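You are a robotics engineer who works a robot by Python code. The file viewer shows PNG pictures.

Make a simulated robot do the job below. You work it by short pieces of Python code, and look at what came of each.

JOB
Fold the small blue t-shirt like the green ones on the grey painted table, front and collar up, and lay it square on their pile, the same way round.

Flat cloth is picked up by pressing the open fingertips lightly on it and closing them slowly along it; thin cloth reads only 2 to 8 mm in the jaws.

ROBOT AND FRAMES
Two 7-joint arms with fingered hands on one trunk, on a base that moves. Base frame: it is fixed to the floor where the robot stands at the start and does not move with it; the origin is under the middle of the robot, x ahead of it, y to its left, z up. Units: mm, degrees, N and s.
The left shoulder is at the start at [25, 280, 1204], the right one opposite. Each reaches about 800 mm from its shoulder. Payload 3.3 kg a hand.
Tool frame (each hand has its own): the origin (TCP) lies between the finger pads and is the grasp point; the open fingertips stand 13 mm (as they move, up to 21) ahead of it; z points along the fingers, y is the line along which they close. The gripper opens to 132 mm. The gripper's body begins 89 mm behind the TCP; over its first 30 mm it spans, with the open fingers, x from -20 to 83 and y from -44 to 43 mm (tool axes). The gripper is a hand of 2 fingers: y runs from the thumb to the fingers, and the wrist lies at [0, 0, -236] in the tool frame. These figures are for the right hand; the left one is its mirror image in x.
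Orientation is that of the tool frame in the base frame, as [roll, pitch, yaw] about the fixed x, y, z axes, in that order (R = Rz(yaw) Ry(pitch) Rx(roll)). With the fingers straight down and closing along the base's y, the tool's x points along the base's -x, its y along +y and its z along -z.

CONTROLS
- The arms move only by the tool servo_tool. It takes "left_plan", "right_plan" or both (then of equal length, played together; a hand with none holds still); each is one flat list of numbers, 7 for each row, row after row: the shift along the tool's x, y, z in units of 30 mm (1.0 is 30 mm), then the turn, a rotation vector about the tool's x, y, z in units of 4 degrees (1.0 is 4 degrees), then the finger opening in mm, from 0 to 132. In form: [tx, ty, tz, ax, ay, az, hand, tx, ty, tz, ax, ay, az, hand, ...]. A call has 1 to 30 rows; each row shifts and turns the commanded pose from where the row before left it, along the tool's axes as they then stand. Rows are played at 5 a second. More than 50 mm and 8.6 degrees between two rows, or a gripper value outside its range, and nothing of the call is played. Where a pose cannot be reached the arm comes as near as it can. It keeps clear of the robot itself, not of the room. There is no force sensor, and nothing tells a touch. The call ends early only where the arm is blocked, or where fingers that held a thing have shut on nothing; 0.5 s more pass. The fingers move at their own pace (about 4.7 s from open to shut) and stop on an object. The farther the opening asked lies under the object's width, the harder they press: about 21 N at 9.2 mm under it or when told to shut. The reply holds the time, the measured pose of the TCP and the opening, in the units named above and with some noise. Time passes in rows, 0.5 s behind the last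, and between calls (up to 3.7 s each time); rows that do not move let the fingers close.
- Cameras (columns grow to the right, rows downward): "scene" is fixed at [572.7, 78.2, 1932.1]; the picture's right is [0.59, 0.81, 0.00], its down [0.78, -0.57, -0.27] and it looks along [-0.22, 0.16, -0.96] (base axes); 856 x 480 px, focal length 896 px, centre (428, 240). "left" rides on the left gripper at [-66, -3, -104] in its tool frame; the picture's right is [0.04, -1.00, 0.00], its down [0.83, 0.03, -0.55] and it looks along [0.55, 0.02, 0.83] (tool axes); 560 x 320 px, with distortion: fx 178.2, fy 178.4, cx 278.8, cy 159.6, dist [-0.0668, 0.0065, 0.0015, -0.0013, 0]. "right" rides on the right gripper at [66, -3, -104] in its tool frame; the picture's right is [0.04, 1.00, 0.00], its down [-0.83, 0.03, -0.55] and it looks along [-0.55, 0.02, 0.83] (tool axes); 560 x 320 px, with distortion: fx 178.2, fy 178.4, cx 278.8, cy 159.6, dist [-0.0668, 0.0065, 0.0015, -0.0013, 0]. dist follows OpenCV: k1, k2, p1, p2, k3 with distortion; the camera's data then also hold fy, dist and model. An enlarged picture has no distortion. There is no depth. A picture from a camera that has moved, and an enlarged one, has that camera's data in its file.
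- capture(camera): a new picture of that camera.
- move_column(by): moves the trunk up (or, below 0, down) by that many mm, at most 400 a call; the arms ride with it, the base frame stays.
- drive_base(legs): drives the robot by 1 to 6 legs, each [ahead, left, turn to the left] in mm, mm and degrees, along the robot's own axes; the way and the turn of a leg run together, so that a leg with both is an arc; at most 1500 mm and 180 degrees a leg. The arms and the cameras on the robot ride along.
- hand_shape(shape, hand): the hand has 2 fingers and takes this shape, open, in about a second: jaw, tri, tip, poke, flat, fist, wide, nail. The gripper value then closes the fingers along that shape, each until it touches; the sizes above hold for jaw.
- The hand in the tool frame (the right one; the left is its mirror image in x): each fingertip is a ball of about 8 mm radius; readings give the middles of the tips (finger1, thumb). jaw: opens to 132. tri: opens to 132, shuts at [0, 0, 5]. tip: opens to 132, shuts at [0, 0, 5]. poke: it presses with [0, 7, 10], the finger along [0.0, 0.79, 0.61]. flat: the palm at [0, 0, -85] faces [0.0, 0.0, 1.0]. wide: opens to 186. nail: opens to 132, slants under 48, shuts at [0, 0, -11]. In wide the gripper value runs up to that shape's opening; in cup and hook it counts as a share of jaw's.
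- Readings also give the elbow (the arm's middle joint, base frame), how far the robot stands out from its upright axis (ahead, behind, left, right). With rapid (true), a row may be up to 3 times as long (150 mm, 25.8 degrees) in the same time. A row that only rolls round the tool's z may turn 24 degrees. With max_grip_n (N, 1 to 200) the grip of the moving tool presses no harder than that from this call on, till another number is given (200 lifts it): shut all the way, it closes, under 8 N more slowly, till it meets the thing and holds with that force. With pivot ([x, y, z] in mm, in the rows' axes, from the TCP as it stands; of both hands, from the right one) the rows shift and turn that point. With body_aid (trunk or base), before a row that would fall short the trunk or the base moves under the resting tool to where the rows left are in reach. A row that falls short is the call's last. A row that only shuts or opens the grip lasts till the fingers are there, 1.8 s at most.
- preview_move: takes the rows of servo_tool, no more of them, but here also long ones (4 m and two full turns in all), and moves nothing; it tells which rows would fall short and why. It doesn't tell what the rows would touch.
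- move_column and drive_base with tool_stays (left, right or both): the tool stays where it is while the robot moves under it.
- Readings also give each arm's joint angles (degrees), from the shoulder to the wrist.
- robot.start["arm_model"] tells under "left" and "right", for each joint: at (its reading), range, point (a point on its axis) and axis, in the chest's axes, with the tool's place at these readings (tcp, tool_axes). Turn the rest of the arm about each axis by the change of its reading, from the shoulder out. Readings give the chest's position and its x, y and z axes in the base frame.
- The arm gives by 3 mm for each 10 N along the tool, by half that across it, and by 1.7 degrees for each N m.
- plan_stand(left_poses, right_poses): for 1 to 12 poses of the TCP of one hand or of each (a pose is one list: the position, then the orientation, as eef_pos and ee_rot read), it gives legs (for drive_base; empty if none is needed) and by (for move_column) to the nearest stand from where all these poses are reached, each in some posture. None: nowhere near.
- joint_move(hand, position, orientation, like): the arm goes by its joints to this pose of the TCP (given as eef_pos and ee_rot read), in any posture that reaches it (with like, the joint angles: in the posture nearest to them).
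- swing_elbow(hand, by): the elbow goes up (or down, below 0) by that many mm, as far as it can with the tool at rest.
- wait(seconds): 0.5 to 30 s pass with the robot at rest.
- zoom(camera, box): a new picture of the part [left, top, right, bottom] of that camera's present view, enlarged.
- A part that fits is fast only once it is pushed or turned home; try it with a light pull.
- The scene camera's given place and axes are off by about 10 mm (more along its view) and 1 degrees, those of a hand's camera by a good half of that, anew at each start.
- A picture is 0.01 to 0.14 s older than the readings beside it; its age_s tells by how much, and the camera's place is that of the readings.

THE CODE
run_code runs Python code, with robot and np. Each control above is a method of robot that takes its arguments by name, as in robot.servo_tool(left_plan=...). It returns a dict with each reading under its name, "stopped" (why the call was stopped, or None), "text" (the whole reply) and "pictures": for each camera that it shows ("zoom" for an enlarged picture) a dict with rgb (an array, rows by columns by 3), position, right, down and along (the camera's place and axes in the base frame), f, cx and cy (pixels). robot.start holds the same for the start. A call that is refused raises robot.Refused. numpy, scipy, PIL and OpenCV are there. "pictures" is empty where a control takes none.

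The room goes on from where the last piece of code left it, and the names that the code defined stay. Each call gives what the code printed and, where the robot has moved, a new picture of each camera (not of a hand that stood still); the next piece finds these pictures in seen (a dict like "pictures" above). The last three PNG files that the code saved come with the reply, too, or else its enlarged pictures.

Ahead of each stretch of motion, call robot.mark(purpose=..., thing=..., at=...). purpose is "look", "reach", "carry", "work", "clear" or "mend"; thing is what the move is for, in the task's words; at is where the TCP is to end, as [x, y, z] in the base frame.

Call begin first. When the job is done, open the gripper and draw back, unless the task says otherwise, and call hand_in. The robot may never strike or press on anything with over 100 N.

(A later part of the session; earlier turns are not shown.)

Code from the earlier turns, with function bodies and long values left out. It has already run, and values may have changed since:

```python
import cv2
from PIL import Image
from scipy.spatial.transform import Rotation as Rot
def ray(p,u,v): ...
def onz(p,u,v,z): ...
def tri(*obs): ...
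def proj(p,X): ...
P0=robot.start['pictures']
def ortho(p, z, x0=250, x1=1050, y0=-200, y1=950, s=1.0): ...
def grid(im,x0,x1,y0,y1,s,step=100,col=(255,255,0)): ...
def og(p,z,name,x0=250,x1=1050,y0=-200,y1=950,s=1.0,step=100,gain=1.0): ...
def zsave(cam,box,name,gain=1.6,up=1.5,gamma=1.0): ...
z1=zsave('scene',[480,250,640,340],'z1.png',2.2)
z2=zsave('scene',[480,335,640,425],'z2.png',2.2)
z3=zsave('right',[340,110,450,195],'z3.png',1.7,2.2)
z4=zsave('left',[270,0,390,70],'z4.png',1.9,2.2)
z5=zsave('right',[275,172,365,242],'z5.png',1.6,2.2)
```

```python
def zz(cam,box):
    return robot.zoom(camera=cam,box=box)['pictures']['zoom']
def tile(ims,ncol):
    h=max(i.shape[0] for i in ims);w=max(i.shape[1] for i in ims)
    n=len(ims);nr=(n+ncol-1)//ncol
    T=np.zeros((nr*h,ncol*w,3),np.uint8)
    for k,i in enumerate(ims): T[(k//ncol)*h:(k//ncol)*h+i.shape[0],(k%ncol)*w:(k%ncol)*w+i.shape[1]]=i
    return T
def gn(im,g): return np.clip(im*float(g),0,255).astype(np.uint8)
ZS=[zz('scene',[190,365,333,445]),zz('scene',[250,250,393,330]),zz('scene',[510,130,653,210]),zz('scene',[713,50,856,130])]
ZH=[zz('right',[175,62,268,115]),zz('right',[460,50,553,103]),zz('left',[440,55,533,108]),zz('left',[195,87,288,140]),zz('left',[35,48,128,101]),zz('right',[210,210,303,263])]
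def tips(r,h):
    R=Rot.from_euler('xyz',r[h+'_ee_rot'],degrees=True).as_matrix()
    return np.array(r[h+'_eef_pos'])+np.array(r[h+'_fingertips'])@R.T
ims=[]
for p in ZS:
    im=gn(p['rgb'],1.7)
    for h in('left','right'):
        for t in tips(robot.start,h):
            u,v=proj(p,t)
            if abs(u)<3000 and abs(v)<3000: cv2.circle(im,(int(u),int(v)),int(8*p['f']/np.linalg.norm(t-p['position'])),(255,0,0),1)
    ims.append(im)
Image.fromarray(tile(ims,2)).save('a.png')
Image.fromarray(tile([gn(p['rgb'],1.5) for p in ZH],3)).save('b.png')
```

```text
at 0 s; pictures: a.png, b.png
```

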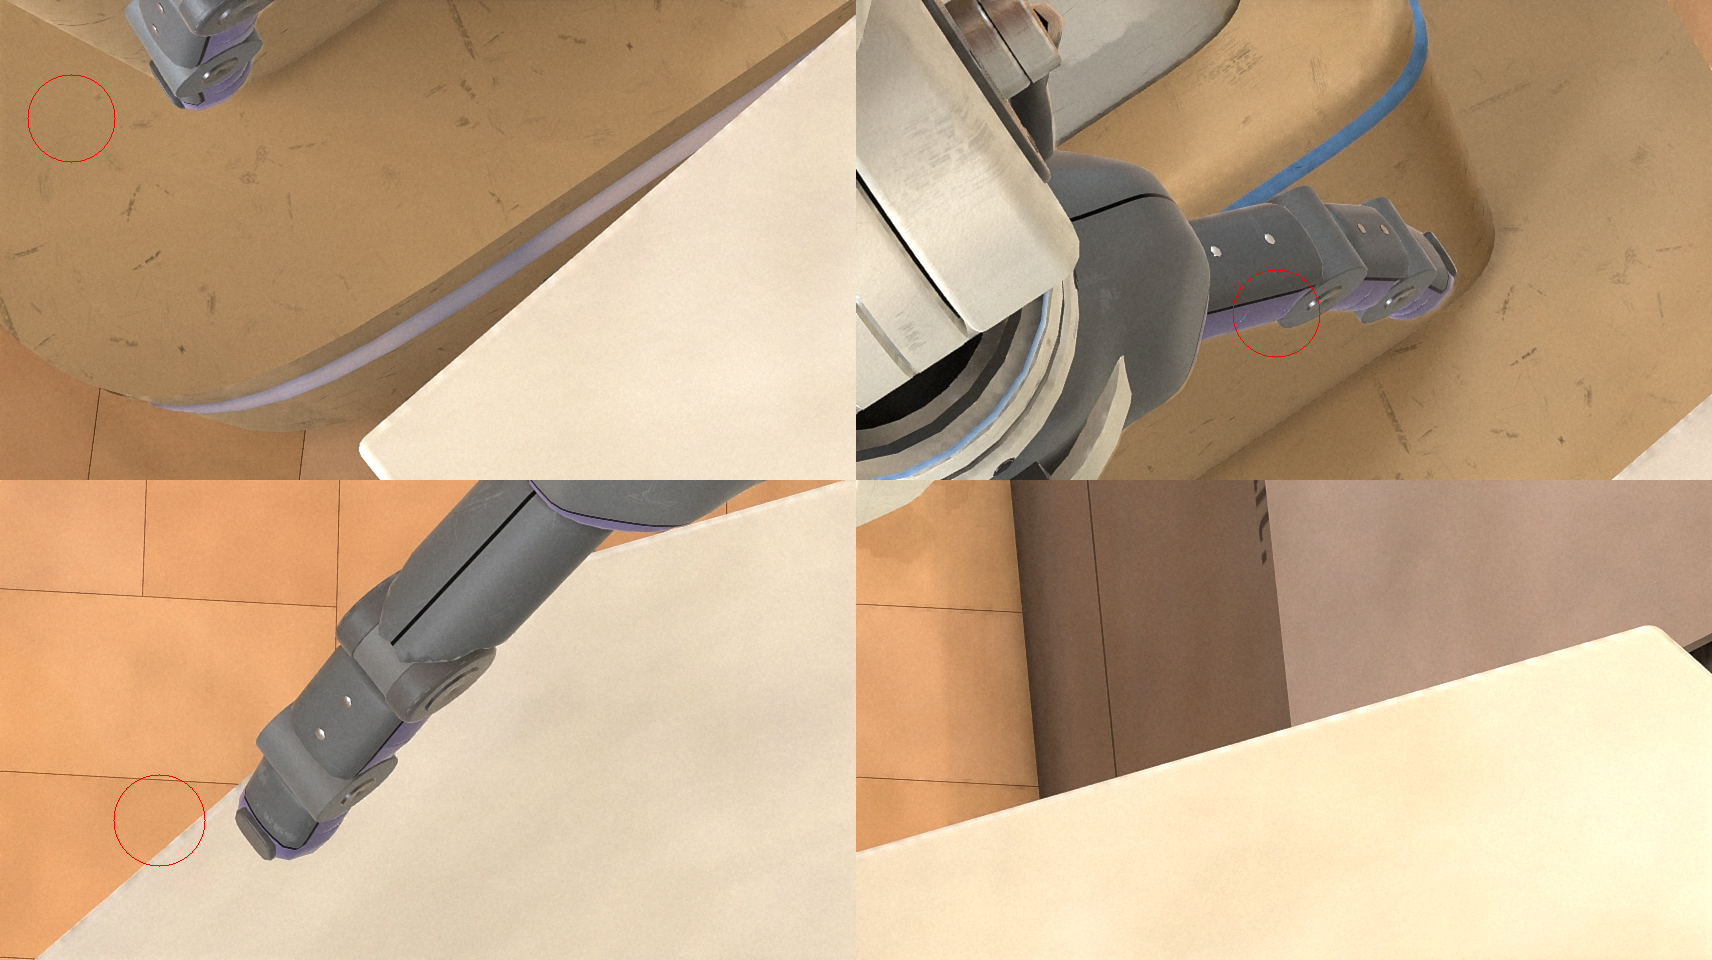

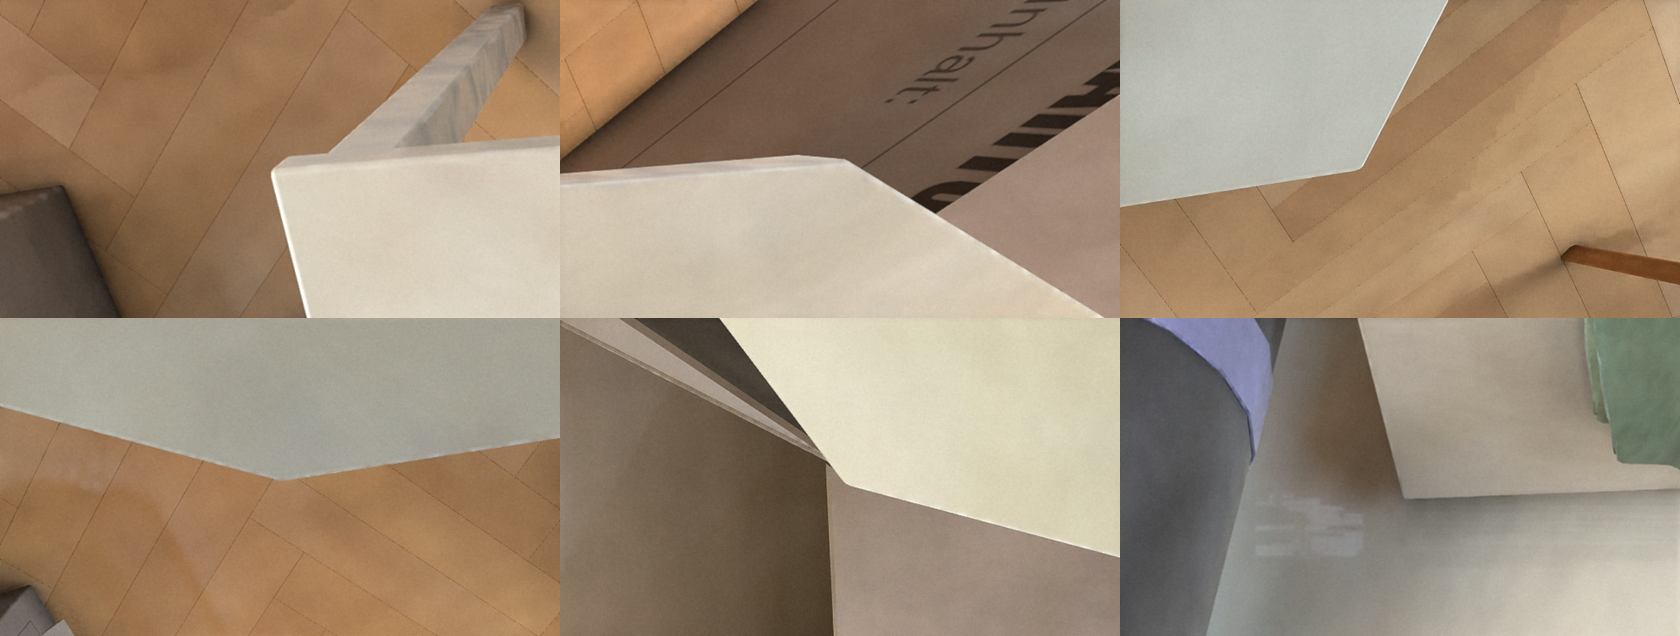

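```python
from scipy.optimize import least_squares
CAL={'scene':np.zeros(6),'left':np.zeros(6),'right':np.zeros(6)}
def cor(p,cam,c=None):
    c=CAL[cam] if c is None else c
    R=np.stack([p['right'],p['down'],p['along']],1)
    U,_,Vt=np.linalg.svd(R);R=U@Vt
    R2=R@Rot.from_rotvec(np.radians(c[3:])).as_matrix()
    q=dict(p);q['position']=np.array(p['position'])+R@c[:3];q['right'],q['down'],q['along']=R2.T
    return q
OBS=[] # (name,cam,pic,u,v,sigma px)
def ob(n,cam,p,u,v,s,scale=1): OBS.append((n,cam,{k:x for k,x in p.items() if k!='rgb'},(u+.5)/scale,(v+.5)/scale,s))
FIX={}
tr=tips(robot.start,'right');tl=tips(robot.start,'left')
FIX['rf']=tr[0];FIX['rt']=tr[1];FIX['lt']=tl[1];FIX['lf']=tl[0]
ob('rt','scene',ZS[0],198,66,12);ob('rf','scene',ZS[1],556,272,12);ob('lt','scene',ZS[2],283,335,12)
ob('rf','right',P0['right'],385,157,2);ob('rt','right',P0['right'],171,149,2)
ob('lf','left',P0['left'],175,154,2);ob('lt','left',P0['left'],390,146,2)
ob('TA','scene',ZS[0],357,446,3);ob('TA','right',ZH[0],272,174,2);ob('TA','left',ZH[2],242,170,2)
ob('TB','right',ZH[1],287,161,2);ob('TB','left',ZH[3],280,162,2)
ob('TC','scene',ZS[3],796,143,3);ob('TC','left',ZH[4],287,167,2)
ob('TD','right',ZH[5],283,180,2)
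ob('a','scene',z1,830,85,3,1.5);ob('a','left',z4,167,560,2,2.2);ob('a','right',z3,988,163,2,2.2)
ob('b','scene',z1,635,58,8,1.5);ob('b','left',z4,280,665,5,2.2);ob('b','right',z3,935,75,5,2.2)
ob('c','scene',z1,790,137,5,1.5);ob('c','left',z4,268,527,3,2.2);ob('c','right',z3,997,243,3,2.2)
ob('e','scene',z2,98,368,5,1.5);ob('e','left',z4,1070,198,4,2.2);ob('e','right',z3,240,322,4,2.2)
ob('k','scene',z1,1145,455,8,1.5);ob('k','left',z4,205,63,5,2.2)
ob('f','scene',z2,230,533,8,1.5);ob('f','right',z3,218,415,5,2.2)
EDG=[('TA','TB','scene',ZS[0],855,17),('TA','TB','scene',ZS[2],40,475),('TA','TB','scene',ZS[2],240,298),('TB','TC','scene',ZS[2],600,72),('TB','TC','scene',ZS[3],0,373)]
def BA(verbose=True):
    global PT,ZT
    names=sorted({o[0] for o in OBS if o[0] not in FIX})
    x0=[]
    for n in names:
        os_=[(cor(o[2],o[1]),o[3],o[4]) for o in OBS if o[0]==n]
        x0+=list(onz(*os_[0],730))
    x0=np.r_[CAL['scene'],CAL['left'],CAL['right'],730.,x0]
    def unp(x):
        C={'scene':x[:6],'left':x[6:12],'right':x[12:18]}
        P=dict(FIX);P.update({n:x[19+3*i:22+3*i] for i,n in enumerate(names)})
        return C,x[18],P
    def res(x):
        C,zt,P=unp(x);r=[]
        for n,cam,p,u,v,s in OBS: r+=list((proj(cor(p,cam,C[cam]),P[n])-[u,v])/s)
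        for n in names:
            if n[0]=='T': r.append((P[n][2]-zt)/0.5)
        for a,b,cam,p,u,v in EDG:
            q=onz(cor(p,cam,C[cam]),u+.5,v+.5,zt);d=(P[b]-P[a])[:2];d=d/np.linalg.norm(d)
            r.append((d[0]*(q-P[a])[1]-d[1]*(q-P[a])[0])/1.0)
        r+=list(C['scene']/[8,8,14,.8,.8,.8])+list(C['left']/[3,3,4,.5,.5,.5])+list(C['right']/[3,3,4,.5,.5,.5])
        return np.array(r)
    s=least_squares(res,x0,loss='soft_l1',x_scale='jac')
    C,ZT,PT=unp(s.x);CAL.update(C)
    cov=np.linalg.pinv(s.jac.T@s.jac)
    if verbose:
        print({k:v.round(2) for k,v in C.items()},'zt',round(ZT,1),'+-',np.sqrt(cov[18,18]).round(1))
        for n in names: print(n,PT[n].round(1))
        r=res(s.x);print([(o[0],o[1][0],r[2*i:2*i+2].round(1).tolist()) for i,o in enumerate(OBS) if np.abs(r[2*i:2*i+2]).max()>1.5])
BA()
```

```text
{'scene': array([ -6.04,   4.33, -10.95,   0.03,  -0.98,  -0.88]), 'left': array([-1.2 ,  0.03,  5.77, -0.41, -0.02,  0.12]), 'right': array([-0.01, -1.13,  6.61, -0.58, -0.24, -0.  ])} zt 718.9 +- 3.1
TA [370.3 -97.3 718.9]
TB [300.1 527.2 719. ]
TC [427.4 913.4 719. ]
TD [913.2 -37.  718.9]
a [431.8 416.5 726.3]
b [407.5 390.2 723.8]
c [439.6 394.2 763.5]
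e [493.8 212.  728.8]
f [528.9 214.7 726.1]
k [517.4 407.2 771.8]
[]
at 0 s; pictures: none, as the robot has not moved
```

```python
AM=robot.start['arm_model']
def FK(h,q,full=False):
    m=AM[h];R=np.eye(3);t=np.zeros(3);pts=[];axs=[]
    for i in range(7):
        a=np.array(m['axis'][i]);a=a/np.linalg.norm(a);p=np.array(m['point'][i])
        pts.append(R@p+t);axs.append(R@a)
        Ri=Rot.from_rotvec(a*np.radians(q[i]-m['at'][i])).as_matrix()
        t=t+R@(p-Ri@p);R=R@Ri
    P=R@np.array(m['tcp'])+t;Rt=R@np.array(m['tool_axes']).T
    return (P,Rt,np.array(pts),np.array(axs)) if full else (P,Rt)
def chest(r): return np.array(r['chest position']),np.array(r['chest axes']).T
cp,cR=chest(robot.start)
for h in('left','right'):
    P,R=FK(h,robot.start[h+'_joint angles']);print(cp+cR@P,Rot.from_matrix(cR@R).as_euler('xyz',degrees=True))
def IK(h,P,R,q0,margin=3,it=80):
    lo,hi=np.array(AM[h]['range']).T;lo=lo+margin;hi=hi-margin;q=np.clip(np.array(q0,float),lo,hi)
    for k in range(it):
        p,r,pts,axs=FK(h,q,True)
        e=np.r_[(P-p)/200,Rot.from_matrix(R@r.T).as_rotvec()]
        if np.linalg.norm(e)<2e-3: break
        J=np.vstack([np.cross(axs,p-pts).T/200,axs.T])
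        w=np.ones(7)
        for _ in range(3):
            Jw=J*w;dq=w*(Jw.T@np.linalg.solve(Jw@Jw.T+3e-3*np.eye(6),e))
            bad=((q<=lo+1e-6)&(dq<0))|((q>=hi-1e-6)&(dq>0))
            if not bad.any():break
            w[bad]=0
        dq=np.degrees(dq);dq*=min(1,15/np.abs(dq).max()) if np.abs(dq).max()>0 else 1
        q=np.clip(q+dq,lo,hi)
    return q,np.linalg.norm(e)
def Rz(a): return Rot.from_euler('z',a,degrees=True).as_matrix()
def Ry(a): return Rot.from_euler('y',a,degrees=True).as_matrix()
def Rx(a): return Rot.from_euler('x',a,degrees=True).as_matrix()
RD=np.diag([-1.,1,-1])
def ori(yaw=0,fwd=0,left=0,head=0):
    # fingers down, turned by yaw about the vertical, then leaned so that they point ahead / to the left
    return Rz(head)@Rx(left)@Ry(-fwd)@Rz(yaw)@RD
print(ori(0,30)[:,2],ori(0,0,30)[:,2])
print(FK('left',[0]*7,True)[2].round(0),FK('left',[0]*7)[0])
import time;t0=time.time()
rng=np.random.default_rng(0)
for dz in (0,-100,-200):
  for fwd in (0,30,45):
    out=[]
    for y in (0,140,280):
        best=None
        for x in range(750,200,-25):
            P=np.array([x,y,725.])-[9.5,0,1203+dz]
            if np.linalg.norm(P-236*ori(0,fwd)[:,2]-[15,278,0])>545: continue
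            ok=False
            for q0 in ([60,40,-60,60,30,60,0],[90,20,-90,60,-60,50,90],[60,10,90,60,60,50,-90],[40,30,0,60,0,-60,0]):
                q,e=IK('left',P,ori(0,fwd),q0,it=40)
                if e<5e-3: ok=True;break
            if ok: best=(x,q.round(0).astype(int).tolist());break
        out.append(best)
    print(dz,fwd,out)
print(time.time()-t0)
```

```text
[ 387.79398973  421.72986562 1070.99553922] [ 1.79949157e+02  1.31821066e-01 -1.79952308e+02]
[ 342.01150877   25.22311747 1004.9848572 ] [1.79906111e+02 7.89731162e-02 1.79801856e+02]
[ 0.5        0.        -0.8660254] [ 0.         0.5       -0.8660254]
[[  15.  212.    1.]
 [  15.  278.    1.]
 [  16.  278.  -86.]
 [  45.  279. -290.]
 [  17.  279. -488.]
 [  18.  279. -559.]
 [  18.  279. -614.]] [  18.49164181  279.6857594  -795.0004231 ]
0 0 [(400, [40, -19, -28, 42, -45, -84, 168]), (475, [68, -19, -139, 5, -60, 36, -137]), (500, [69, -3, -139, 5, -56, 41, -149])]
0 30 [(500, [42, -10, -64, 50, -16, -63, 169]), (575, [49, 5, -57, 46, -29, -49, 168]), (600, [53, 19, -58, 42, -35, -33, 166])]
0 45 [(525, [64, -20, -127, 40, -36, -38, -117]), (600, [40, 5, -60, 50, 2, -43, 148]), (625, [42, 20, -54, 48, -11, -30, 151])]
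-100 0 [(375, [101, -20, -132, 73, -48, 23, -82]), (525, [73, -9, -17, 5, -52, -72, 153]), (550, [72, 6, -9, 6, -45, -75, 131])]
-100 30 [(575, [70, -20, -70, 21, -46, -44, -166]), (625, [60, 2, -45, 41, -41, -55, 166]), (650, [67, 15, -53, 30, -47, -34, 164])]
-100 45 [(600, [52, -11, -65, 46, -5, -59, 160]), (650, [53, 7, -58, 53, -18, -50, 161]), (675, [56, 21, -54, 49, -26, -35, 160])]
-200 0 [(400, [118, -20, -134, 74, -41, 39, -79]), (550, [81, -9, -1, 9, -45, -91, 145]), (550, [82, 7, 0, 7, -64, -89, 147])]
-200 30 [(600, [69, -18, -37, 34, -37, -72, 165]), (650, [89, -16, -112, 5, -59, 9, -151]), (675, [88, -1, -123, 5, -52, 24, -156])]
-200 45 [(625, [82, -15, -90, 37, -52, -39, -142]), (700, [70, 2, -54, 38, -33, -47, 167]), (700, [68, 21, -52, 48, -41, -39, 167])]
0.5650572776794434
at 0 s; pictures: none, as the robot has not moved
```

```python
za=zz('scene',[520,0,663,80]);zb=zz('left',[150,120,260,230])
Image.fromarray(gn(za['rgb'],1.6)).save('a.png')
Image.fromarray(cv2.resize(gn(zb['rgb'],1.8),None,fx=2,fy=2)).save('b.png')
def T2(*a): return tri(*[(cor(p,c),(u+.5)/s,(v+.5)/s) for p,c,u,v,s in a])
print('flap far corner',T2((z2,'scene',355,375,1.5),(z3,'right',360,482,2.2)))
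print('flap ridge',T2((z2,'scene',300,300,1.5),(z4,'left',1050,80,2.2)))
print('flap near corner',T2((z2,'scene',72,80,1.5),(z4,'left',975,385,2.2),(z3,'right',385,212,2.2)))
print('B tip',T2((z2,'scene',1003,710,1.5),(z3,'right',388,647,2.2)))
print('A loop',T2((z2,'scene',435,312,1.5),(z3,'right',420,505,2.2)))
print('A g',T2((z2,'scene',245,322,1.5),(z3,'right',325,380,2.2)))
q=cor(z5,'right')
for n,(u,v) in dict(nr=(280,212),nl=(903,150),fl=(888,570),fr=(352,612),c1=(473,630),c2=(765,603),lo_nr=(268,145),lo_nl=(868,90)).items():
    print(n,[onz(q,u/2.2,v/2.2,z)[:2].round(0) for z in (730,745,760)])
zc=zz('scene',[490,425,610,480]);Image.fromarray(gn(zc['rgb'],2.0)).save('c.png')
```

```text
flap far corner (array([521.9, 240.8, 771.1]), [0.4, 0.4])
flap ridge (array([507.4, 241.1, 771.9]), [0.6, 0.6])
flap near corner (array([453.4, 234.1, 743.6]), [1.6, 7.3, 6.9])
B tip (array([625.9, 301.5, 730.9]), [0.4, 0.4])
A loop (array([522. , 255.3, 781.1]), [1.1, 1.1])
A g (array([503.1, 235.1, 743.9]), [0.3, 0.3])
nr [array([650.,  60.]), array([635.,  58.]), array([620.,  57.])]
nl [array([618., 238.]), array([605., 230.]), array([591., 221.])]
fl [array([817., 286.]), array([795., 275.]), array([774., 265.])]
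fr [array([849.,  98.]), array([826.,  95.]), array([804.,  92.])]
c1 [array([859., 143.]), array([835., 139.]), array([812., 134.])]
c2 [array([838., 246.]), array([816., 237.]), array([793., 229.])]
lo_nr [array([623.,  55.]), array([609.,  54.]), array([596.,  52.])]
lo_nl [array([596., 223.]), array([583., 215.]), array([571., 207.])]
at 0 s; pictures: a.png, b.png, c.png
```

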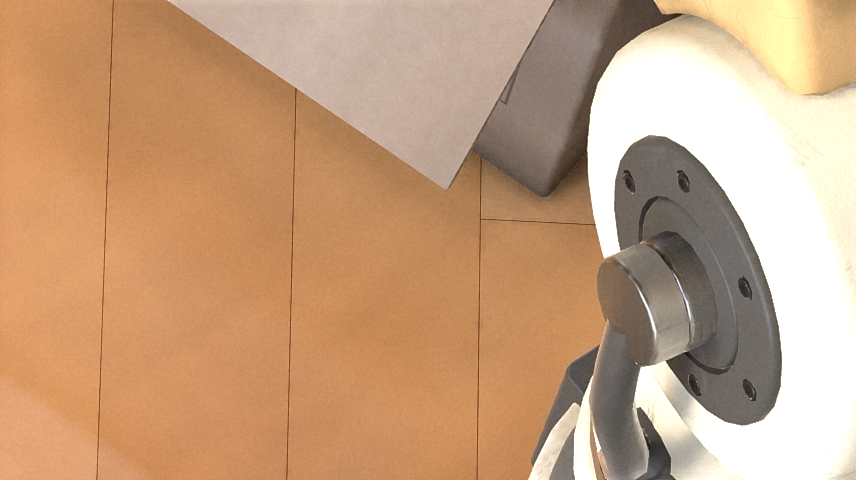

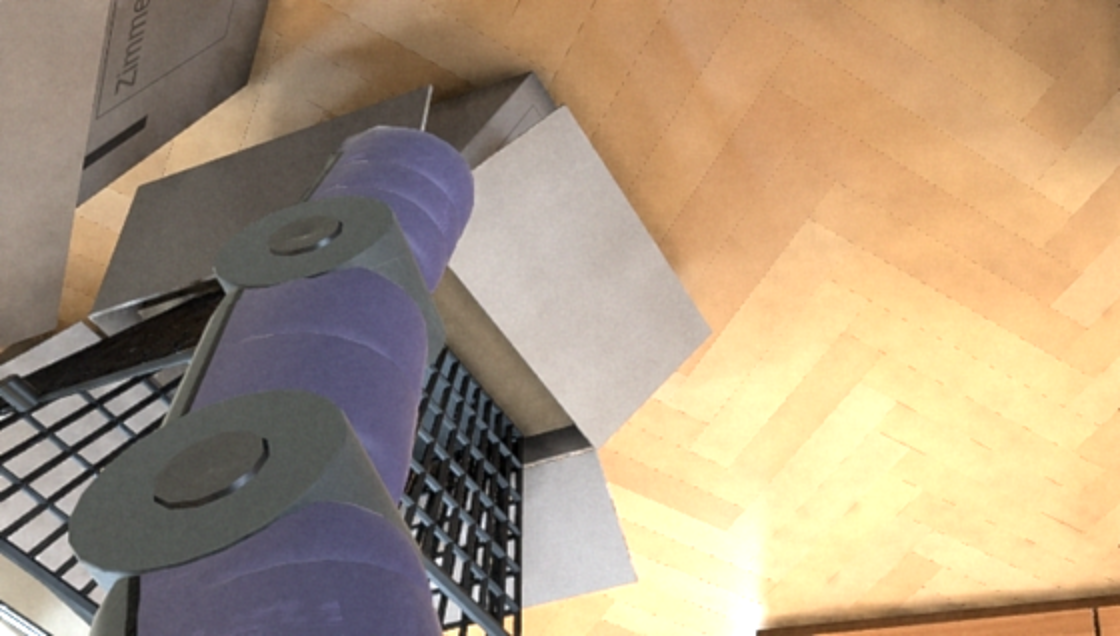

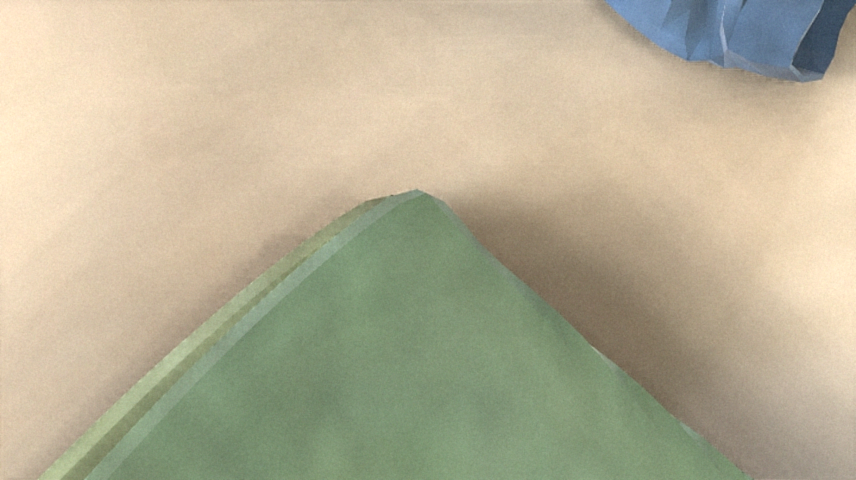

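```python
print('box flap',T2((za,'scene',447,188,1),(zb,'left',565,105,2)))
print('box foot',T2((za,'scene',545,197,1),(zb,'left',530,72,2)))
f1=T2((za,'scene',447,188,1),(zb,'left',565,105,2))[0]
print('flap other corner',onz(cor(zb,'left'),710/2,330/2,f1[2]))
print('pile corner',T2((zc,'scene',428,195,1),(z5,'right',900,150,2.2)))
print('pile low corner',T2((zc,'scene',375,200,1),(z5,'right',865,88,2.2)))
og(cor(zz('scene',[440,230,700,480]),'scene'),750,'a.png',x0=380,x1=680,y0=160,y1=480,s=3,step=20,gain=2)
```

```text
box flap (array([-29. , 909. , 179.2]), [0.2, 0.2])
box foot (array([ -53.7, 1010.1,   32.3]), [1.7, 1.7])
flap other corner [-356.91102317  812.63892909  179.2       ]
pile corner (array([600.4, 226.7, 749.8]), [0.2, 0.2])
pile low corner (array([595.6, 221.4, 730. ]), [0.5, 0.5])
at 0 s; pictures: a.png
```

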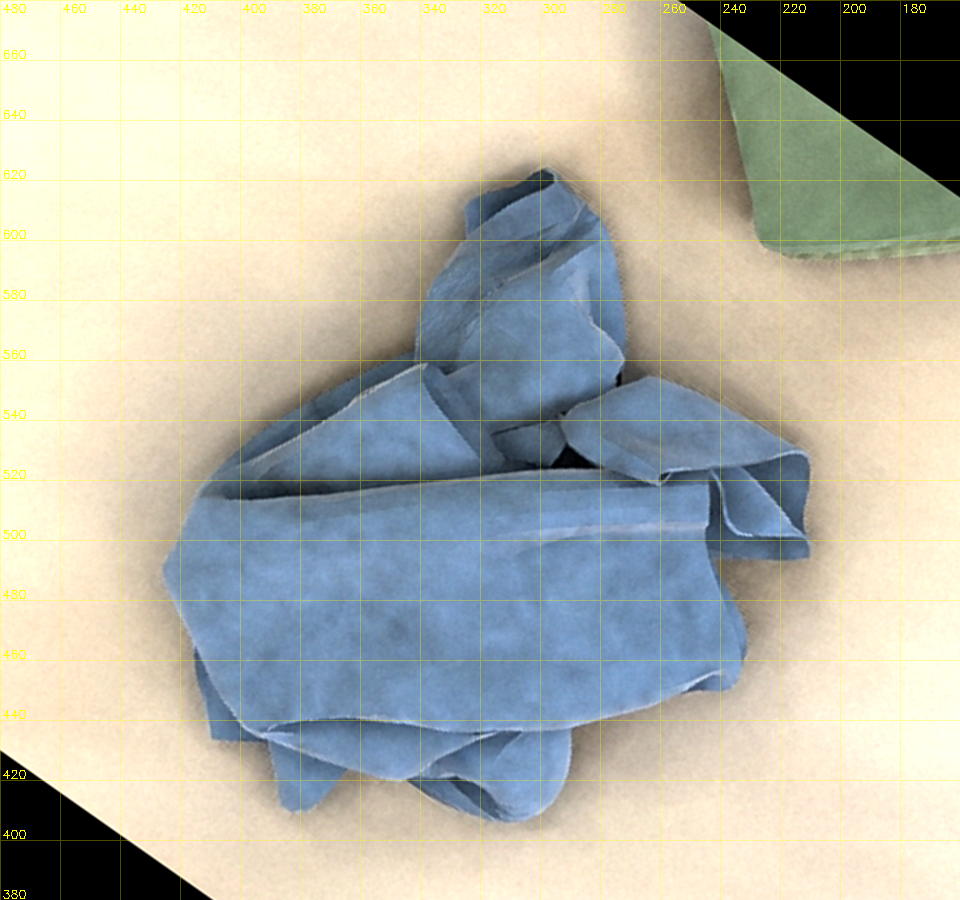

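```python
def show(r):
    print('t',r['time_s'],'stopped',r['stopped'])
    for h in('left','right'):
        print(h,r[h+'_eef_pos'],r[h+'_ee_rot'],'w',r[h+'_grip_width'],'q',r[h+'_joint angles'],'el',r[h+'_elbow'])
    print('base',r['robot x, y, heading'],'chest',r['chest position'])
robot.mark(purpose='reach',thing='small blue t-shirt',at=[385,445,903])
r=robot.drive_base(legs=[[100,375,6]]);show(r)
PD=r['pictures']
r=robot.move_column(by=-100);show(r);print(r['text'])
LAST=r
```

```text
t 2.5 stopped None
left [425.4, 837.1, 1069.0] [-180.0, -0.1, -173.9] w 131.9 q [134.1, -10.1, 115.8, 93.2, 70.6, 40.9, -80.4] el [299.0, 656.0, 1392.0]
right [421.3, 438.7, 1003.0] [179.9, -0.2, -174.1] w 131.9 q [115.4, -16.1, -96.5, 73.3, -83.8, 25.9, 89.6] el [371.0, 235.0, 1312.0]
base [78.4, 379.0, 6.1] chest [89.3, 379.1, 1203.2]
t 4.3 stopped None
left [424.9, 838.7, 969.0] [-179.9, -0.1, -173.9] w 131.9 q [129.3, -12.3, 103.2, 92.2, 84.0, 34.6, -77.6] el [324.0, 649.0, 1267.0]
right [420.9, 439.9, 903.2] [180.0, -0.2, -174.1] w 131.9 q [117.8, -15.7, -95.7, 75.6, -83.7, 25.8, 91.8] el [379.0, 234.0, 1212.0]
base [78.4, 378.8, 6.1] chest [96.4, 380.6, 1102.4]
time_s: 4.3
left_eef_pos: [424.9, 838.7, 969.0]
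left_ee_rot: [-179.9, -0.1, -173.9]
left_grip_width: 131.9
left_shape: jaw
left_fingertips: [[0.1, 74.3, 4.4], [-0.1, -75.8, 5.7]]
left_joint angles: [129.3, -12.3, 103.2, 92.2, 84.0, 34.6, -77.6]
left_elbow: [324.0, 649.0, 1267.0]
right_eef_pos: [420.9, 439.9, 903.2]
right_ee_rot: [180.0, -0.2, -174.1]
right_grip_width: 131.9
right_shape: jaw
right_fingertips: [[0.0, 74.2, 4.9], [-0.2, -73.9, 4.5]]
right_joint angles: [117.8, -15.7, -95.7, 75.6, -83.7, 25.8, 91.8]
right_elbow: [379.0, 234.0, 1212.0]
trunk travel left (down, up): [-385.0, 376.0]
robot x, y, heading: [78.4, 378.8, 6.1]
stands out: [480.0, 290.0, 510.0, 340.0]
chest position: [96.4, 380.6, 1102.4]
chest axes: [[0.9925, 0.1046, -0.0628], [-0.1049, 0.9945, -0.0015], [0.0623, 0.0081, 0.998]]
at 4 s; pictures: scene, right, left
```

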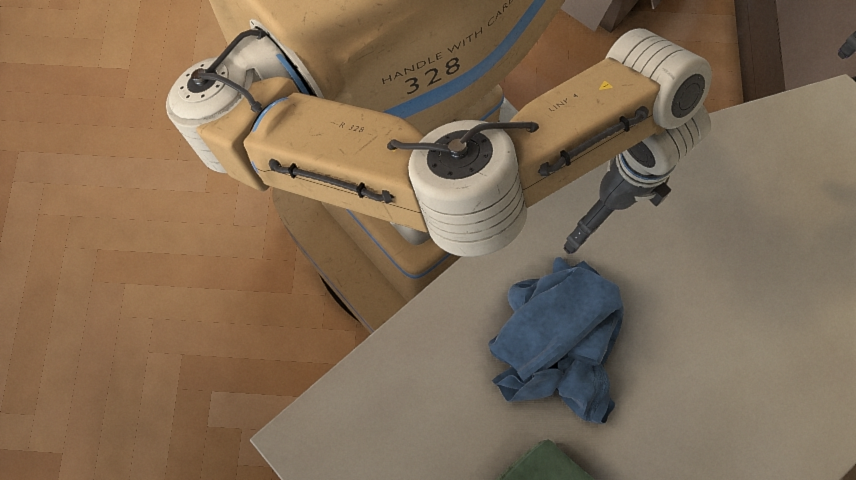

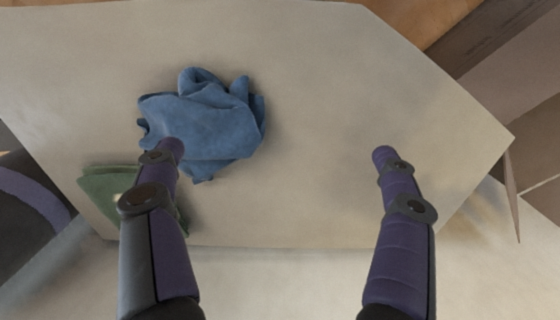

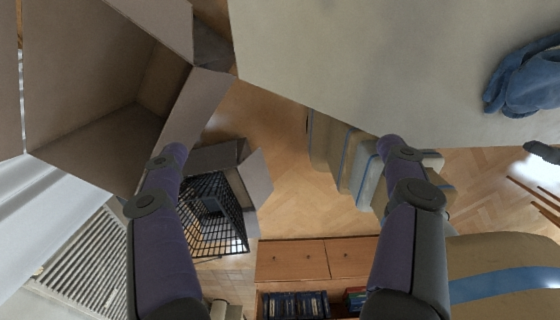

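```python
Z2=[zz('right',[315,0,408,53]),zz('right',[467,110,560,163]),zz('right',[400,215,493,268]),zz('left',[195,50,288,103]),zz('left',[340,120,433,173]),zz('left',[467,70,560,123]),zz('right',[125,120,218,173]),zz('right',[340,130,433,183]),zz('left',[130,125,223,178])]
Image.fromarray(tile([gn(p['rgb'],1.5) for p in Z2],3)).save('b.png')
z6=zsave('right',[115,60,295,190],'a.png',1.7,2.5)
```

```text
at 4 s; pictures: b.png, a.png
```

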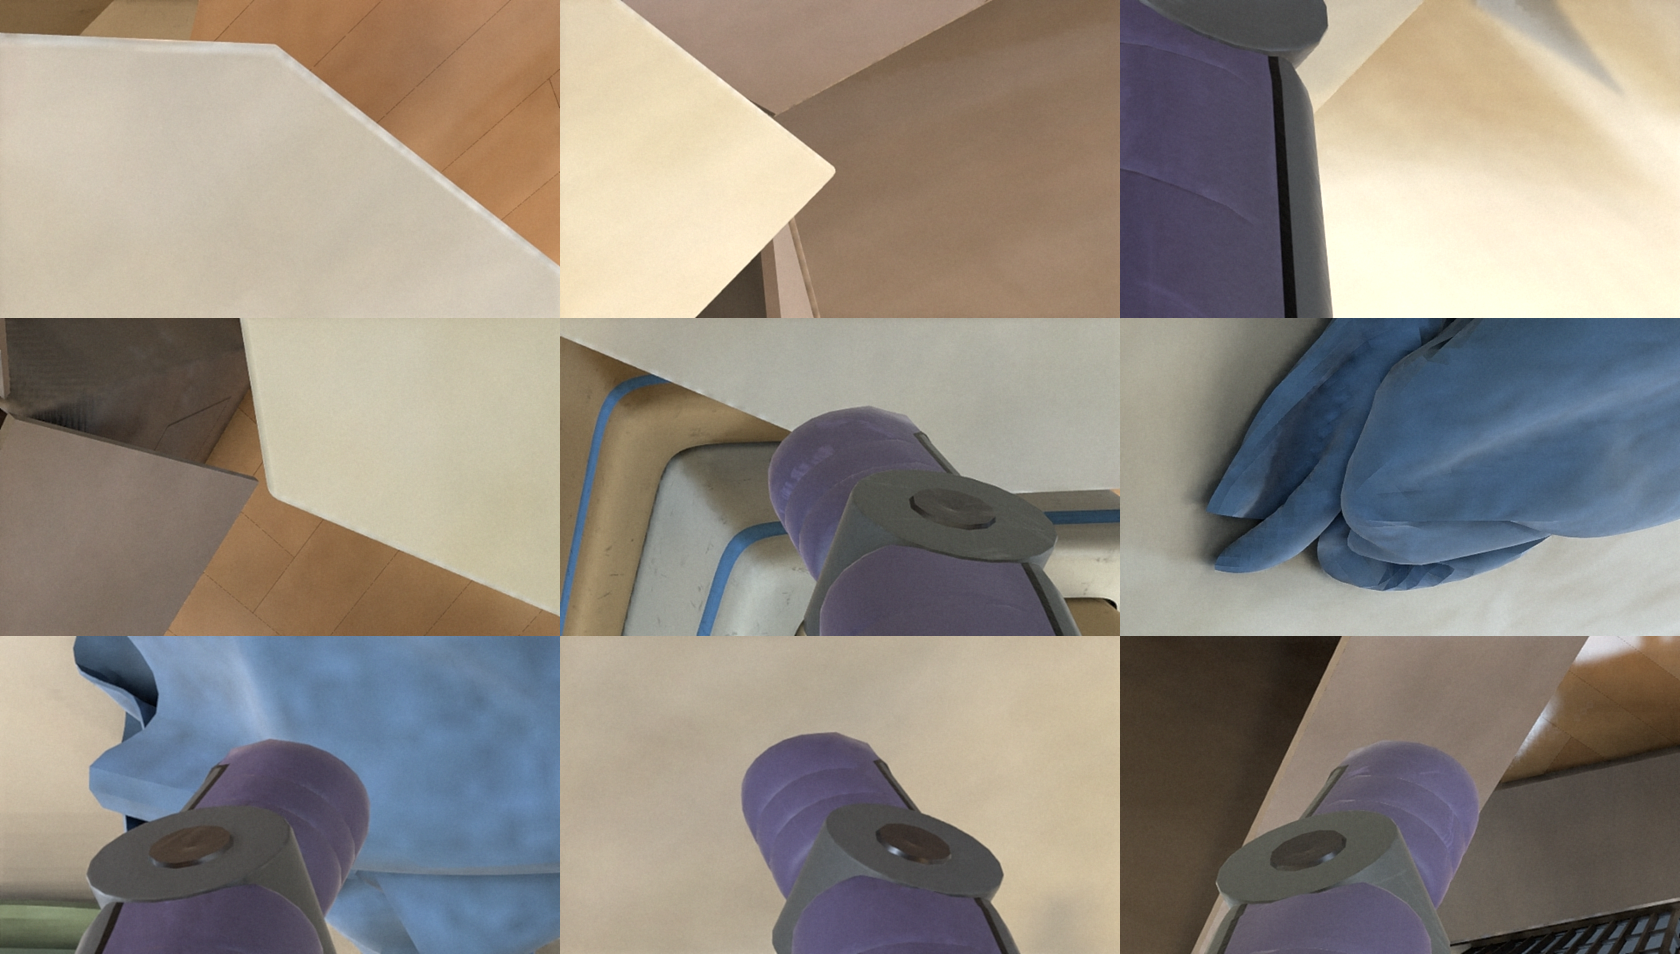

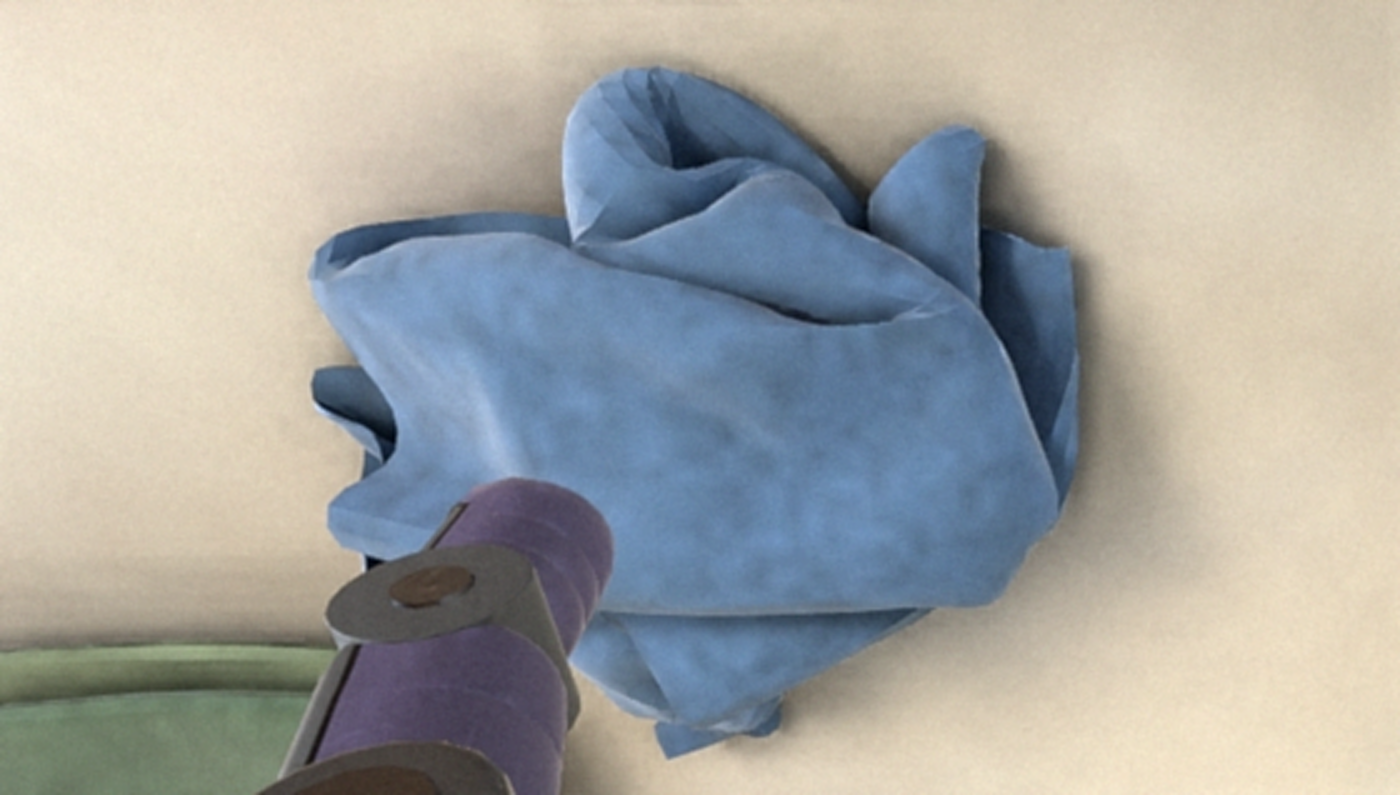

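```python
OBS[:]=[o for o in OBS if not(o[0] in('rf','rt','lf','lt') and o[1]!='scene')]
tr=tips(LAST,'right');tl=tips(LAST,'left')
FIX.update(rf2=tr[0],rt2=tr[1],lf2=tl[0],lt2=tl[1])
ob('rt2','right',Z2[6],300,172,20);ob('rf2','right',Z2[7],250,165,20);ob('lt2','left',Z2[4],277,157,20);ob('lf2','left',Z2[8],290,173,20)
ob('TB','right',Z2[0],277,45,3);ob('TC','right',Z2[1],278,170,3);ob('TC','left',Z2[3],270,177,3)
ob('a','right',z6,1070,248,2,2.5);ob('a','left',Z2[5],86,196,3)
ob('b','right',z6,965,127,5,2.5);ob('b','left',Z2[5],95,247,6)
ob('e','right',z6,315,372,4,2.5)
ob('h','right',z6,328,505,3,2.5);ob('h','scene',z2,300,300,4,1.5);ob('h','left',z4,1050,80,5,2.2)
ob('Bt','scene',z2,1003,710,6,1.5);ob('Bt','right',z3,388,647,4,2.2);ob('Bt','right',z6,668,757,4,2.5)
EDG+=[('TA','TB','left',Z2[4],540,172),('TB','TC','left',Z2[4],10,22),('TA','TB','right',Z2[0],5,35)]
BA()
```

```text
{'scene': array([ -3.47,   8.16, -11.87,   0.29,  -1.14,  -1.01]), 'left': array([-1.07,  0.24,  3.34, -0.83,  0.07, -0.03]), 'right': array([-0.73, -0.03,  5.13, -0.51, -0.04, -0.16])} zt 721.8 +- 2.2
Bt [623.2 301.2 735.2]
TA [370.  -96.7 721.9]
TB [297.5 526.8 721.8]
TC [423.9 912.8 721.9]
TD [909.9 -34.2 721.8]
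a [429.5 417.  727.9]
b [405.4 390.1 725.5]
c [437.8 394.2 766. ]
e [492.3 212.4 731.2]
f [527.3 215.2 728.5]
h [505.8 241.2 776.2]
k [515.5 407.4 774.2]
[('Bt', 'r', [1.9, 0.6])]
at 4 s; pictures: none, as the robot has not moved
```

```python
from scipy.spatial.transform import Slerp
from scipy.interpolate import PchipInterpolator
def pose(h,r=None):
    r=r or LAST
    return np.array(r[h+'_eef_pos'],float),Rot.from_euler('xyz',r[h+'_ee_rot'],degrees=True).as_matrix()
GRIP={'left':132.,'right':132.}
def dense(P0_,R0,g0,wps,n=40,smooth=True):
    # wps: list of (P,R,grip); returns dense samples, n per segment
    Ps=[P0_];Rs=[R0];gs=[g0]
    for w in wps:
        Ps.append(np.array(w[0],float) if w[0] is not None else Ps[-1]);Rs.append(w[1] if len(w)>1 and w[1] is not None else Rs[-1]);gs.append(w[2] if len(w)>2 and w[2] is not None else gs[-1])
    k=np.arange(len(Ps));s=np.linspace(0,k[-1],n*k[-1]+1)
    P=PchipInterpolator(k,np.array(Ps))(s) if smooth and len(Ps)>2 else np.stack([np.interp(s,k,np.array(Ps)[:,i]) for i in range(3)],1)
    R=Slerp(k,Rot.from_matrix(np.array(Rs)))(s)
    return P,R,np.interp(s,k,gs)
def plan(left=None,right=None,v=35,w=7.5,smooth=True,minrows=1,start=None,ease=True):
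    D={}
    for h,wp in(('left',left),('right',right)):
        if wp is not None:
            p,R=(start[h] if start and h in start else pose(h));D[h]=dense(p,R,GRIP[h],wp,smooth=smooth)
    cost=None
    for h,(P,R,g) in D.items():
        c=np.maximum(np.linalg.norm(np.diff(P,axis=0),axis=1)/v,np.degrees((R[:-1].inv()*R[1:]).magnitude())/w)+1e-6
        cost=c if cost is None else np.maximum(cost,c)
    C=np.r_[0,np.cumsum(cost)]
    N=max(minrows,int(np.ceil(C[-1]+(1 if ease and C[-1]>2 else 0))))
    wts=np.ones(N)
    if ease and C[-1]>2: wts[0]=wts[-1]=0.5
    tt=np.r_[0,np.cumsum(wts)]/wts.sum()*C[-1]
    idx=np.interp(tt,C,np.arange(len(C)))
    out={};traj={}
    for h,(P,R,g) in D.items():
        ii=np.arange(len(P));Pp=np.stack([np.interp(idx,ii,P[:,i]) for i in range(3)],1)
        Rr=Slerp(ii,R)(np.clip(idx,0,ii[-1])).as_matrix();gg=np.interp(idx,ii,g)
        rows=[]
        for k in range(N):
            rows.append(np.r_[Rr[k].T@(Pp[k+1]-Pp[k])/30,np.degrees(Rot.from_matrix(Rr[k].T@Rr[k+1]).as_rotvec())/4,np.clip(gg[k+1],0,132)])
        out[h]=np.array(rows);traj[h]=(Pp,Rr)
    return out,traj
def flat(out,a=0,b=30): return {h+'_plan':[float(x) for x in rows[a:b].round(5).ravel()] for h,rows in out.items()}
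def prev(**k):
    out,traj=plan(**k);n=len(next(iter(out.values())))
    if n>30:
        k=dict(k);k['v']=k.get('v',35)*n/28;k['w']=k.get('w',7.5)*n/28;out,traj=plan(**k)
    r=robot.preview_move(**flat(out));print(n,'rows:',r['text'][:900]);return r
def go(opts={},quiet=False,**k):
    global LAST,TGT
    out,traj=plan(**k);n=len(next(iter(out.values())))
    for a in range(0,n,30):
        r=robot.servo_tool(**flat(out,a,a+30),**opts);LAST=r
        for h in out: GRIP[h]=float(out[h][min(a+29,n-1),6])
        if r['stopped']: break
    if not quiet:
        show(r)
        for h in out: print(h,'err',(pose(h)[0]-traj[h][0][-1]).round(1),round(np.degrees(Rot.from_matrix(pose(h)[1].T@traj[h][1][-1]).magnitude()),1))
    return r
Rg=ori(0,0,50,0)
print(Rg.round(2))
zt=Rg[:,2]
G=np.array([502,252,770.])
pre=G-75*zt+[0,0,5]
print(pre)
r=prev(right=[([470,300,900],ori(0,0,25,3),90),(pre,Rg,45),(G,Rg,45)])
print({k:v for k,v in r.items() if k not in('text','pictures')})
```

```text
[[-1.    0.    0.  ]
 [ 0.    0.64  0.77]
 [ 0.    0.77 -0.64]]
[502.         194.54666677 823.20907073]
12 rows: every row is in reach
right fingertips at the last pose, as now bent (base frame): [[501.0, 303.0, 824.0], [501.0, 208.0, 710.0]]
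{'stopped': None, 'every row is in reach': '', 'right fingertips at the last pose, as now bent (base frame)': [[501.0, 303.0, 824.0], [501.0, 208.0, 710.0]]}
at 4 s; pictures: scene
```

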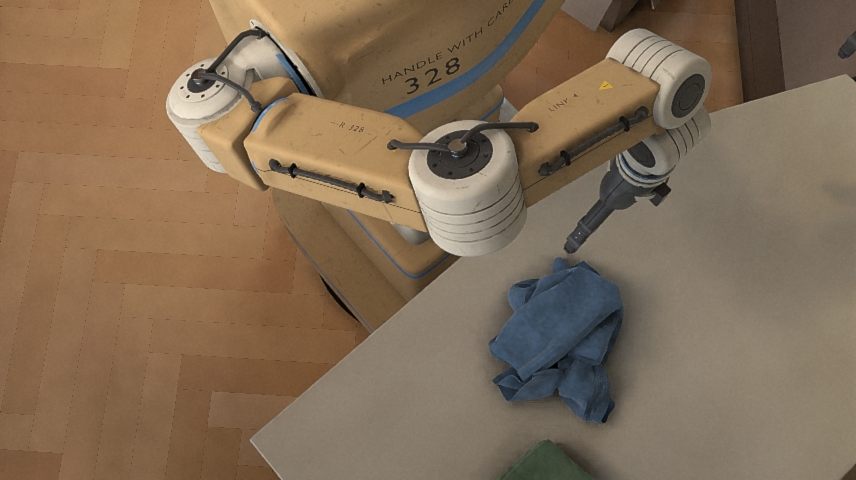

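```python
Rg=ori(0,0,58,0);zt=Rg[:,2]
G=np.array([500,254,770.]);pre=G-75*zt
robot.mark(purpose='reach',thing='small blue t-shirt, hem corner',at=pre.round().tolist())
r=go(right=[([465,285,885],ori(0,0,28,3),36),(pre,Rg,36)],v=28)
z7=zsave('right',[190,90,370,200],'a.png',1.7,2.5)
```

```text
t 7.8 stopped None
left [425.3, 837.0, 968.8] [-180.0, -0.2, -173.9] w 131.9 q [128.8, -12.3, 103.3, 92.3, 83.7, 34.3, -77.8] el [325.0, 650.0, 1267.0]
right [499.5, 190.3, 810.8] [122.0, 0.2, 180.0] w 35.4 q [86.2, 65.9, -108.7, 98.3, -24.7, 37.4, 49.4] el [307.9, -137.0, 1077.0]
base [78.4, 378.8, 6.1] chest [96.4, 378.1, 1104.4]
right err [-0.5 -0.1  1.1] 0.2
at 8 s; pictures: scene, right, a.png
```

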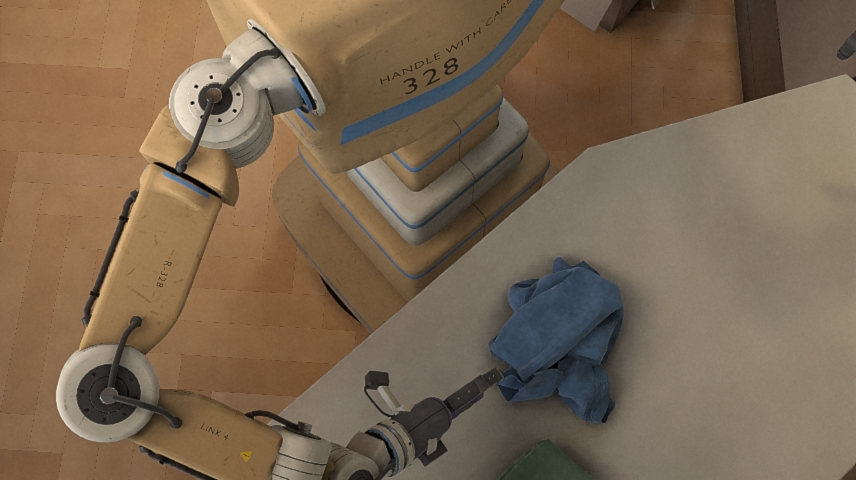

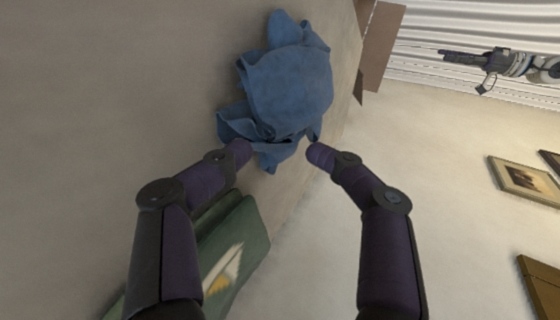

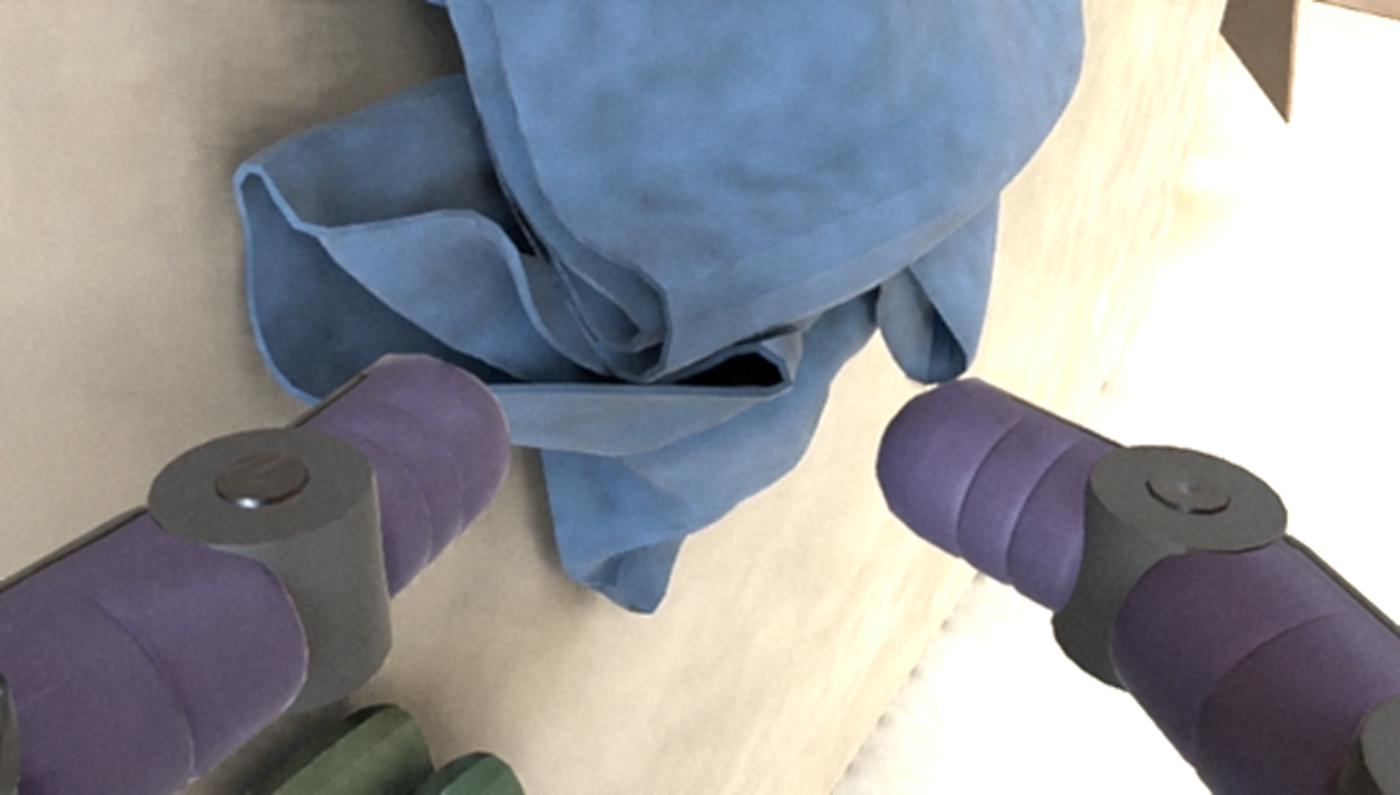

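```python
z8=zsave('right',[230,95,310,150],'a.png',2.0,2.6)
z9=zsave('right',[215,45,305,105],'b.png',2.0,2.6)
z10=zsave('right',[230,0,345,70],'c.png',2.0,2.6)
```

```text
at 8 s; pictures: a.png, b.png, c.png
```

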